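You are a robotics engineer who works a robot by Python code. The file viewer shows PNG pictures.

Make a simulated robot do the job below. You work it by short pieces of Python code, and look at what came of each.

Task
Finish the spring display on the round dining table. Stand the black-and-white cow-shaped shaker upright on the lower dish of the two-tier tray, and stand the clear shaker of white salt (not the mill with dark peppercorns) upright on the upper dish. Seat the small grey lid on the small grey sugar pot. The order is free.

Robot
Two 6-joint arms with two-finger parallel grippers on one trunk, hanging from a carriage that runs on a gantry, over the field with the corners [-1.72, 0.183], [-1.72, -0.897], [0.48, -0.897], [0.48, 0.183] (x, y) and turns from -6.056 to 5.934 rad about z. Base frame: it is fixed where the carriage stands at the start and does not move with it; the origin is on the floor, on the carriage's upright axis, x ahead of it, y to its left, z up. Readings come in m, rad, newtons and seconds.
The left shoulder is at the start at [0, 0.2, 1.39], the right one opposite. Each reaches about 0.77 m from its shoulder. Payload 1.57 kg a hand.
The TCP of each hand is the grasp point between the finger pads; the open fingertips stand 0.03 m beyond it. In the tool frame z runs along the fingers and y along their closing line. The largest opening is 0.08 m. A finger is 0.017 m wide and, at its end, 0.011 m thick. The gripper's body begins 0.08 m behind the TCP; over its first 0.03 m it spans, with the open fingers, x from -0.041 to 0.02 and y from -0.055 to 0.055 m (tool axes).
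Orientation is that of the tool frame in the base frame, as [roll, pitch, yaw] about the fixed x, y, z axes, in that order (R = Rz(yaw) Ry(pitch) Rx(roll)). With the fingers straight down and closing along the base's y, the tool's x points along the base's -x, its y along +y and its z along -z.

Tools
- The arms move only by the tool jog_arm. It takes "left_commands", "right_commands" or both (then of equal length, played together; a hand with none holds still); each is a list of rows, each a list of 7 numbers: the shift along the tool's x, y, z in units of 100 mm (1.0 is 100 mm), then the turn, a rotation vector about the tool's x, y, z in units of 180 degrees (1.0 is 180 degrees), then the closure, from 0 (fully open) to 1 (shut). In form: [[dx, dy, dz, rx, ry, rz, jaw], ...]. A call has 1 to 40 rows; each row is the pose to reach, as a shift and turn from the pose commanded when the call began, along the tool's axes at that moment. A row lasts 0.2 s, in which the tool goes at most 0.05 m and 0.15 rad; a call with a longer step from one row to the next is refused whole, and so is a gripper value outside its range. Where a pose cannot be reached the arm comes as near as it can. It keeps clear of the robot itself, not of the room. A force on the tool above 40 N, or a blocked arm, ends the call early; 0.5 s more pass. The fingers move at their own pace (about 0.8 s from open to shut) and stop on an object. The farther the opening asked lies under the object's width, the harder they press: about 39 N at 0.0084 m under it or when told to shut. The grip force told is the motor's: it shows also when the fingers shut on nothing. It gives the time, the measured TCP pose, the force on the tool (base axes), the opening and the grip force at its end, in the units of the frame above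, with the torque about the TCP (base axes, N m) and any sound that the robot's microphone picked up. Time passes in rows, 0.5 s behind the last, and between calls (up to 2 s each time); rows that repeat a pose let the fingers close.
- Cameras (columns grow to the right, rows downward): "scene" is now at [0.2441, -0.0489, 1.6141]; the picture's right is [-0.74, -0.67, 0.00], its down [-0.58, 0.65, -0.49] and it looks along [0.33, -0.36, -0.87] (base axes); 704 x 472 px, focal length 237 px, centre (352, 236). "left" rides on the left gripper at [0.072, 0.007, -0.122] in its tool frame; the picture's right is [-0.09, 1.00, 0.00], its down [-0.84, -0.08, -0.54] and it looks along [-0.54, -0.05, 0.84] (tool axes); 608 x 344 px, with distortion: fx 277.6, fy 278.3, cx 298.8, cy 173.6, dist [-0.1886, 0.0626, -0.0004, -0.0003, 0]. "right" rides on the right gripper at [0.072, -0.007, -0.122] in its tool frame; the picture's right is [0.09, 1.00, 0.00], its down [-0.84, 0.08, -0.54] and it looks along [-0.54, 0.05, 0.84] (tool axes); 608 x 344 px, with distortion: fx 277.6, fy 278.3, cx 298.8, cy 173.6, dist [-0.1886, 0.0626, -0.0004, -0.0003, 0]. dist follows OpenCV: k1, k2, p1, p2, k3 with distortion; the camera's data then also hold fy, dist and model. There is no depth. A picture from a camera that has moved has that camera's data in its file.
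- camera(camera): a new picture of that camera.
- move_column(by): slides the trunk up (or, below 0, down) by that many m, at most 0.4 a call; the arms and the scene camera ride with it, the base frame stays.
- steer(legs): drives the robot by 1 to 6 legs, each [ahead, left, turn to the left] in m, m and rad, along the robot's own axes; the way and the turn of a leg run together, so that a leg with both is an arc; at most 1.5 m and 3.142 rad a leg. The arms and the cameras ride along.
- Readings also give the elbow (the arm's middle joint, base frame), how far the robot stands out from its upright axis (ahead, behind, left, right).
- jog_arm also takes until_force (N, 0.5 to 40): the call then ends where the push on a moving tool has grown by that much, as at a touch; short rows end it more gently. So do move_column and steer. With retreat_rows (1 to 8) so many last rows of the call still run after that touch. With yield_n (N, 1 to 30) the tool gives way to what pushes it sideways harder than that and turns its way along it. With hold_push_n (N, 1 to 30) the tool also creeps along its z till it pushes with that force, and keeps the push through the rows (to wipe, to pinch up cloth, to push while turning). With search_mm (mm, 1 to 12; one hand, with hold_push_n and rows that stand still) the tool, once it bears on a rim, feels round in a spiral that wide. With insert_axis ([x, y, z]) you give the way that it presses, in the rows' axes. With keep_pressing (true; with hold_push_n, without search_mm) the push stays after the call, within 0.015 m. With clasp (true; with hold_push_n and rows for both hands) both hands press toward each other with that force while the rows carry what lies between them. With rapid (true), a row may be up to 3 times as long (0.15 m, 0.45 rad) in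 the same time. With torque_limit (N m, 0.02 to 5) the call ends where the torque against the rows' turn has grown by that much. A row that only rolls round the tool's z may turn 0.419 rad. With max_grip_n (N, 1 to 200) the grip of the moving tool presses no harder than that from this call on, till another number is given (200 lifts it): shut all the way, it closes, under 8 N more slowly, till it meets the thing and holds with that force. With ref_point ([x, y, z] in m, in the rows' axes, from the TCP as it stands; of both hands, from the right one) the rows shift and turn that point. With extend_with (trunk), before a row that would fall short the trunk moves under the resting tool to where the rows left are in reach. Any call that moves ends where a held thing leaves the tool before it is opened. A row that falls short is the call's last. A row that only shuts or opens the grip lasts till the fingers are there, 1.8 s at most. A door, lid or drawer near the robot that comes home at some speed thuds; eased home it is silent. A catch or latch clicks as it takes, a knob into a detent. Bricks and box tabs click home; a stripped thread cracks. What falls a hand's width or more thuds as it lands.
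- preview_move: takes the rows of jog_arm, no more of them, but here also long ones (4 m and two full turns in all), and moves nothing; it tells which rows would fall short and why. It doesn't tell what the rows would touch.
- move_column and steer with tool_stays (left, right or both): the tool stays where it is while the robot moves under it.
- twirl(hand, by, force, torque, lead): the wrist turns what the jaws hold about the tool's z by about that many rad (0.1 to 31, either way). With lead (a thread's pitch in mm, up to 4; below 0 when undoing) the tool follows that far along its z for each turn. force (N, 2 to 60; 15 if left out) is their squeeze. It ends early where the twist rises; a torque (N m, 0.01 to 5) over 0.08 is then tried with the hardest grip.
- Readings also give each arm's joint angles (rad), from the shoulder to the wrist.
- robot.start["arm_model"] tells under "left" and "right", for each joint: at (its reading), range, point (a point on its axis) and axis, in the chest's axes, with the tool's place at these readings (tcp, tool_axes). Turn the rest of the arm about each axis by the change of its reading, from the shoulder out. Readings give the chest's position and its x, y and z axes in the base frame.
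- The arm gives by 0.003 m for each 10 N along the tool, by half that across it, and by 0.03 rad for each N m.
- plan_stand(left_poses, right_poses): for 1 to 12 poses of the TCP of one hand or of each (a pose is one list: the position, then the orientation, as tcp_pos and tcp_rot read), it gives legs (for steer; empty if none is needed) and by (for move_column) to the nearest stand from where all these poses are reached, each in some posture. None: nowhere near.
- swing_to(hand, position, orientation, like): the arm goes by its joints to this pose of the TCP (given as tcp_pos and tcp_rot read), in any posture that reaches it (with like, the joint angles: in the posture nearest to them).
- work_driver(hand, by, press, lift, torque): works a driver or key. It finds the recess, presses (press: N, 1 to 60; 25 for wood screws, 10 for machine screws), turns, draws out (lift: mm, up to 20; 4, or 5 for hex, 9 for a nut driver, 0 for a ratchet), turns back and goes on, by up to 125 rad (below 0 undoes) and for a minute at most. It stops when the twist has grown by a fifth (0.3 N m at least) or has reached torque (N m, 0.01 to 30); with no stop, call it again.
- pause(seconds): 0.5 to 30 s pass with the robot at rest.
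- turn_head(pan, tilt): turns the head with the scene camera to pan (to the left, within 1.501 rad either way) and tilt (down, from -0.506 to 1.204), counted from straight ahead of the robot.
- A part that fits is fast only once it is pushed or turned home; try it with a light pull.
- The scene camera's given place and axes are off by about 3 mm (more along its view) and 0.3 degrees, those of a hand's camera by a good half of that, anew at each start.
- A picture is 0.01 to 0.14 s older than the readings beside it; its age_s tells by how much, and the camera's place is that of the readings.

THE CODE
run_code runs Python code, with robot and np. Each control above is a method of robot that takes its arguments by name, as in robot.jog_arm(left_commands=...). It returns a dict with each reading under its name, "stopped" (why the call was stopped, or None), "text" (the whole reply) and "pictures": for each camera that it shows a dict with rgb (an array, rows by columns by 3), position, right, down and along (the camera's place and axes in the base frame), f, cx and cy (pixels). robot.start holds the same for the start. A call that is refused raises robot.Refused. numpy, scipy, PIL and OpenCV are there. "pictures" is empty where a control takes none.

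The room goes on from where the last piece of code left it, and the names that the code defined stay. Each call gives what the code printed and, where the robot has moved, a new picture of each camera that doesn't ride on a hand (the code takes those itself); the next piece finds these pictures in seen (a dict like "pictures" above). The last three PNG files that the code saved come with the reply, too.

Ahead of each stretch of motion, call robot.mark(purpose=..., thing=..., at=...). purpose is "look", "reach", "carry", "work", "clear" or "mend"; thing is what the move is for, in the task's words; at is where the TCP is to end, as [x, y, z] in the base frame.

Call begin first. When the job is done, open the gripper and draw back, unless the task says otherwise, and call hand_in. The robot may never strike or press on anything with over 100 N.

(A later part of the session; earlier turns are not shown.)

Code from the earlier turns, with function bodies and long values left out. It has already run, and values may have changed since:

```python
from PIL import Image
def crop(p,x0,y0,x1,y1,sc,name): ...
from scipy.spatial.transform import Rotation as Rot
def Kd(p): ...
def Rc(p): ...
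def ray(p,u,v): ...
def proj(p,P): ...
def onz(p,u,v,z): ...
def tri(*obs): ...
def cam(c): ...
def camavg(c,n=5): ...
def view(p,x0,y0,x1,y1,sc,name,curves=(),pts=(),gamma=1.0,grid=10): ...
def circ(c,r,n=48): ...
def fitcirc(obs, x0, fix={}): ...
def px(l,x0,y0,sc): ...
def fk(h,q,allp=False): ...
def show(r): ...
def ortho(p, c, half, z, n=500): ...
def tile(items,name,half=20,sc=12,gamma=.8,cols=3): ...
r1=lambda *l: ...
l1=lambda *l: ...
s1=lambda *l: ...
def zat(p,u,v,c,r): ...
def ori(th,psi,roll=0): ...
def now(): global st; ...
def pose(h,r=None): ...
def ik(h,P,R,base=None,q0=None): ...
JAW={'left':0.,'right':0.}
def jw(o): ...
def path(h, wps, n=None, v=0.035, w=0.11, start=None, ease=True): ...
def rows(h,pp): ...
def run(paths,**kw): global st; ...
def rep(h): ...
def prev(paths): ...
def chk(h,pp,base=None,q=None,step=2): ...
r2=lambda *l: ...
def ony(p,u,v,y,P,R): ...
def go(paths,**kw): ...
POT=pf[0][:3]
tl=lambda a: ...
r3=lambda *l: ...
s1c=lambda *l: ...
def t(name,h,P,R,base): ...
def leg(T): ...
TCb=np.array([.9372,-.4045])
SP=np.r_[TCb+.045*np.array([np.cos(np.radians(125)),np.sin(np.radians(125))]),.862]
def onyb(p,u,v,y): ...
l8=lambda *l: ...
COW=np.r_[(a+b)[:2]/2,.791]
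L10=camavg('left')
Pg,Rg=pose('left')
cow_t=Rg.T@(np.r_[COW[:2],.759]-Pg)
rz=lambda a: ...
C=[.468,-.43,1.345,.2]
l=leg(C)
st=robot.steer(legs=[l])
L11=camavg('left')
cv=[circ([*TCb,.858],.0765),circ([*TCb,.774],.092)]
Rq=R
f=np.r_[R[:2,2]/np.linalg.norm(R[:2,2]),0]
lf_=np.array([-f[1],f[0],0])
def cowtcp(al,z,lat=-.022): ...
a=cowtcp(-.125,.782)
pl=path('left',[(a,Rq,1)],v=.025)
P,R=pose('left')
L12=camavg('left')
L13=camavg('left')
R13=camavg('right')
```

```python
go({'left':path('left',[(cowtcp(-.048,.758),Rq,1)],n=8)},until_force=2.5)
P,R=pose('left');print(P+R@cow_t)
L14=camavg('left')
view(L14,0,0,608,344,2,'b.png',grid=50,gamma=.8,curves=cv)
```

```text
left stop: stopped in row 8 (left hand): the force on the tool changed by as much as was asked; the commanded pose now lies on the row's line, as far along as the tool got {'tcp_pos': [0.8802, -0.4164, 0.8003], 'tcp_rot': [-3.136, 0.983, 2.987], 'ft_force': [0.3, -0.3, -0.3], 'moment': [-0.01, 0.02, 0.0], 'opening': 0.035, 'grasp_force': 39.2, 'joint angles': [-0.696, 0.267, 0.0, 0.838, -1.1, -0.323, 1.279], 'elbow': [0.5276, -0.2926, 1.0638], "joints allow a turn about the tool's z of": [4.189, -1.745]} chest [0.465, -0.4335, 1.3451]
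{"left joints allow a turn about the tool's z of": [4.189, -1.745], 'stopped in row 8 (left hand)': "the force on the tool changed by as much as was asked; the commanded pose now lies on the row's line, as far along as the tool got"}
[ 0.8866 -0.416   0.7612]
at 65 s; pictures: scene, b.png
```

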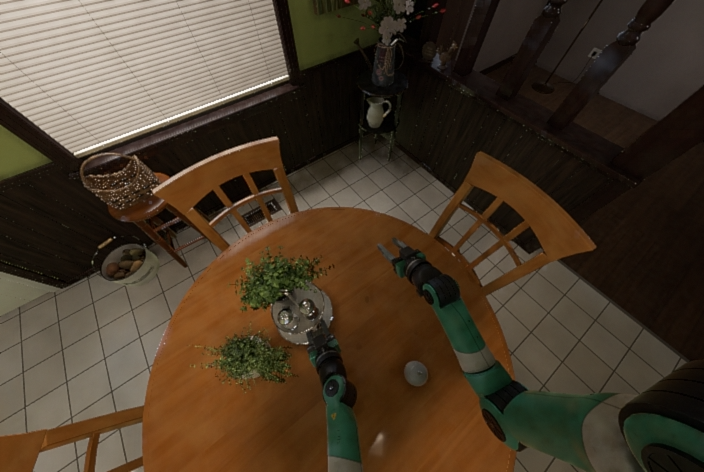

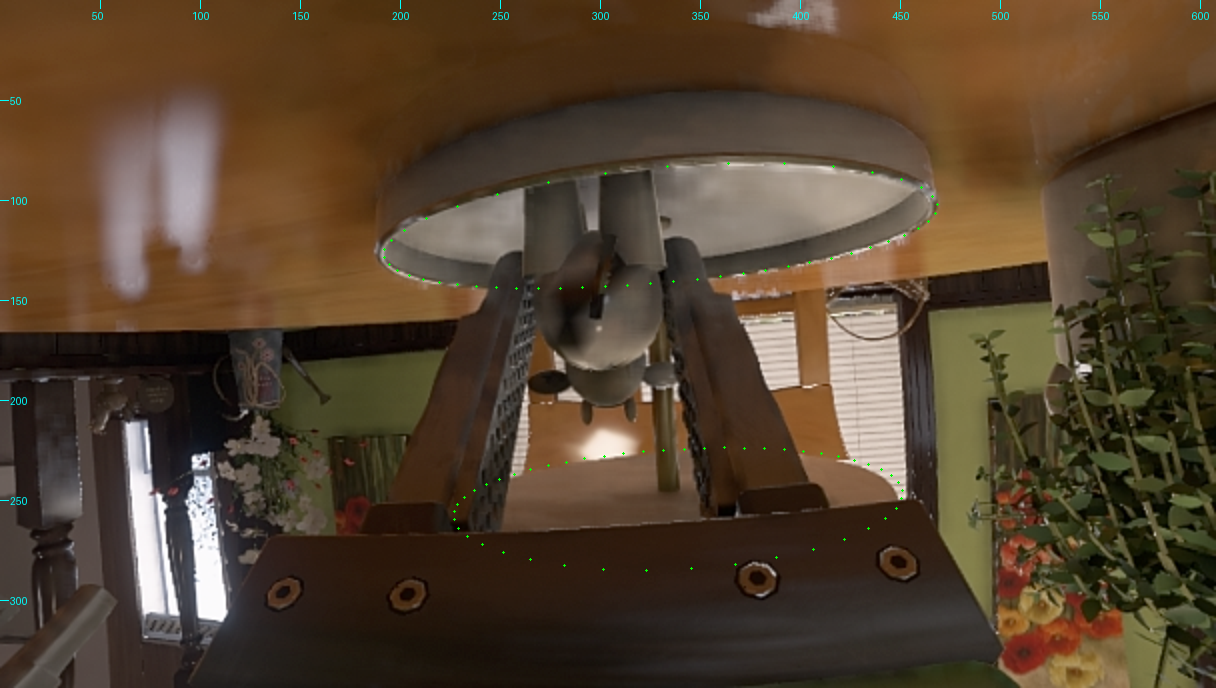

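```python
j=jw(.058);JAW['left']=j
e=P-.17*f+[0,0,.09]
robot.mark(purpose='clear',thing='cow-shaped shaker',at=e.tolist())
go({'left':[(P,R,j)]+path('left',[(P-.06*f+[0,0,.022],R,j),(e,R,0)],v=.024)})
L15=camavg('left');S15=camavg('scene')
Image.fromarray(L15['rgb']).rotate(180).resize((1520,860),Image.BICUBIC).save('a.png')
c1=proj(S15,[.78,-.45,.82])[0].astype(int)
view(S15,c1[0]-120,c1[1]-100,c1[0]+100,c1[1]+60,6,'b.png',gamma=.8,curves=[circ([*TCb,.874],.0765),circ(POT,.0293)],pts=[[.8998,-.4274,.9685],[*SP[:2],.955],[*POT[:2],.834]])
print(st['text'][-250:])
```

```text
left stop: None {'tcp_pos': [0.7115, -0.3893, 0.891], 'tcp_rot': [-3.134, 0.983, 2.988], 'ft_force': [0.0, -0.9, -0.4], 'moment': [0.02, 0.0, -0.03], 'opening': 0.0799, 'grasp_force': 0.0, 'joint angles': [-1.068, -0.368, 0.0, 1.936, -0.78, -0.89, 1.012], 'elbow': [0.375, -0.1792, 1.0507], "joints allow a turn about the tool's z of": [4.014, -1.92]} chest [0.465, -0.4335, 1.3452]
{"left joints allow a turn about the tool's z of": [4.014, -1.92]}
.505, 0.131]
robot x, y, heading: [0.4642, -0.4354, 0.182]
stands out: [0.415, 0.098, 0.331, 0.406]
chest position: [0.465, -0.4335, 1.3452]
chest axes: [[0.9822, 0.188, 0.0], [-0.188, 0.9822, 0.0001], [0.0, 0.0, 1.0]]
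head pan, tilt: [-0.838, 1.059]
at 68 s; pictures: scene, a.png, b.png
```

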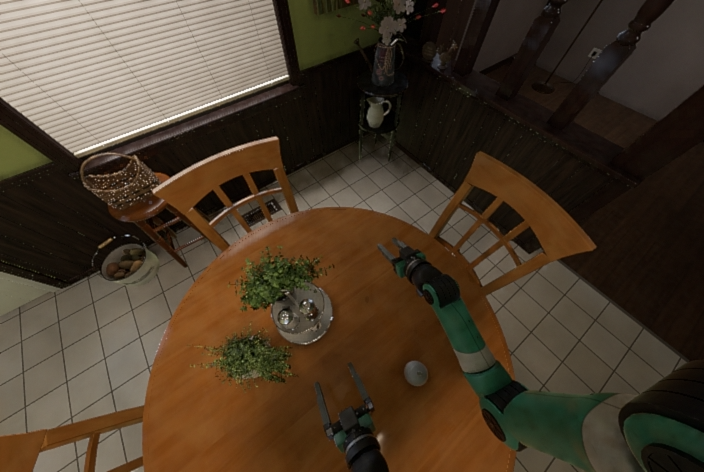

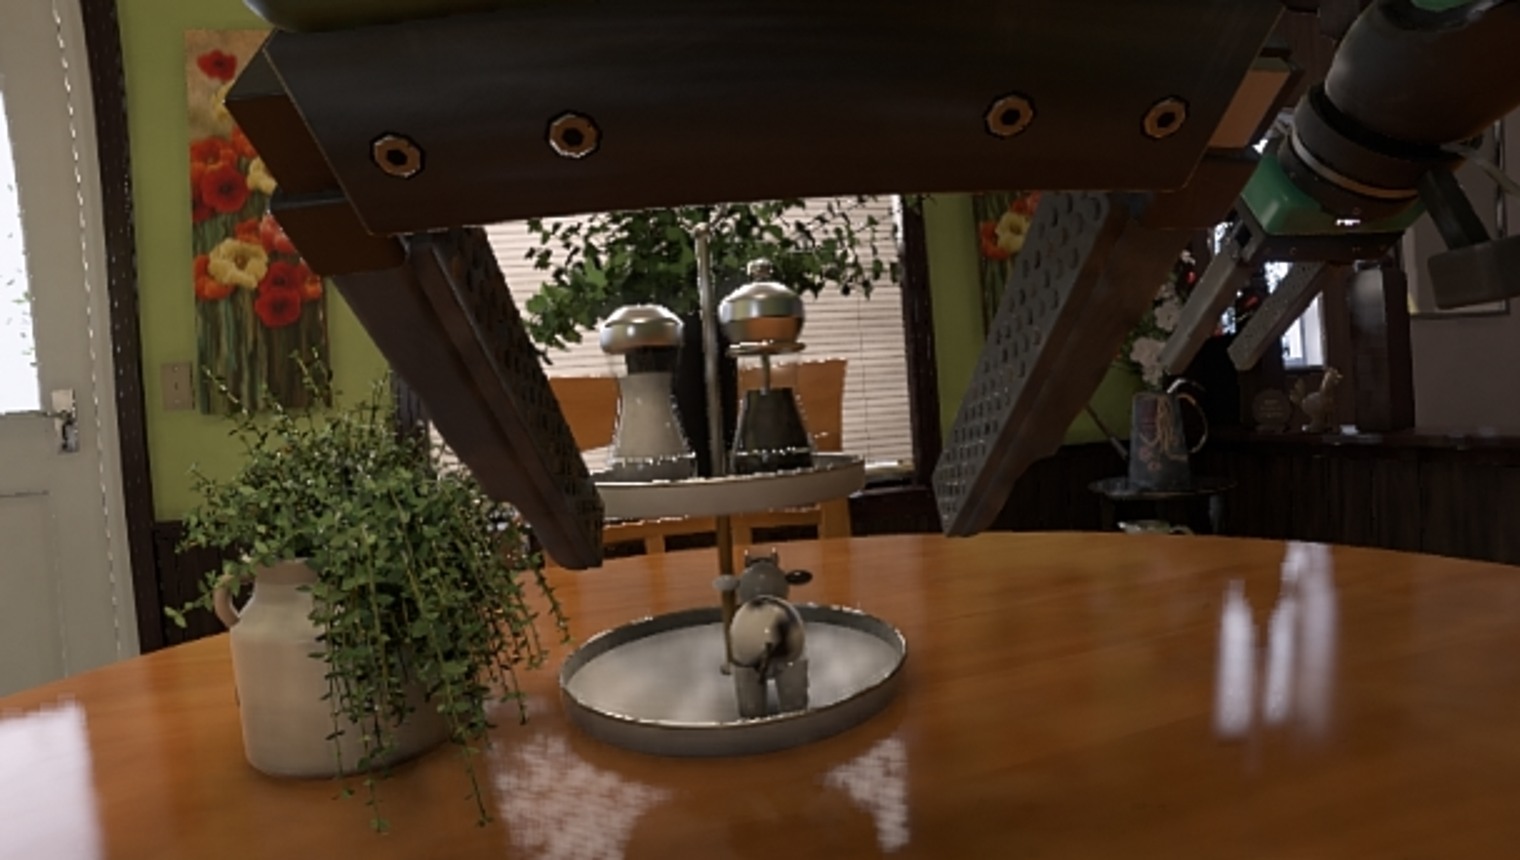

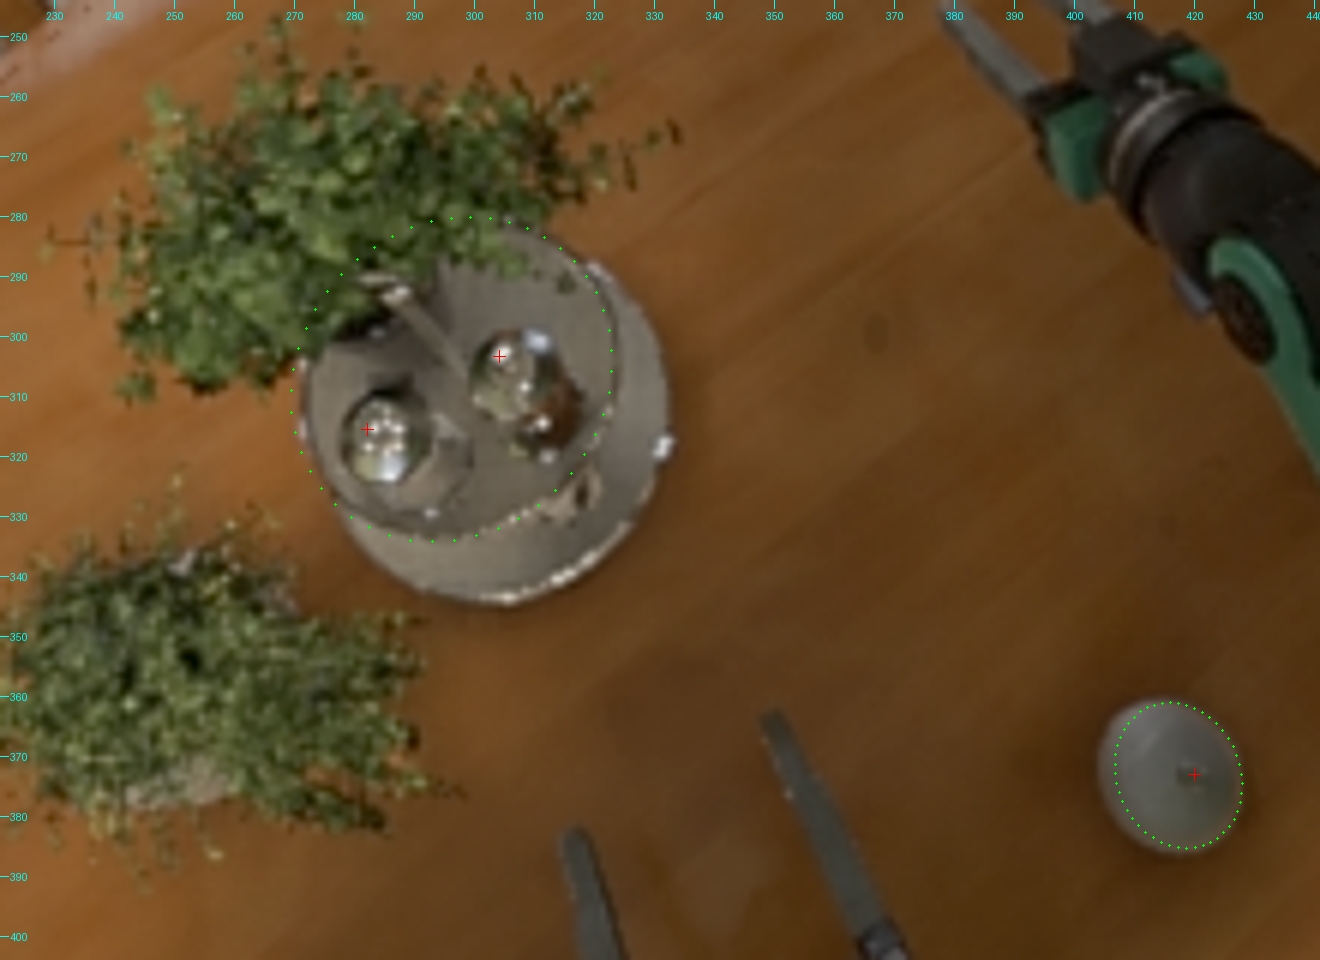

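Request:
hand_in()

```text
Handed in.
```

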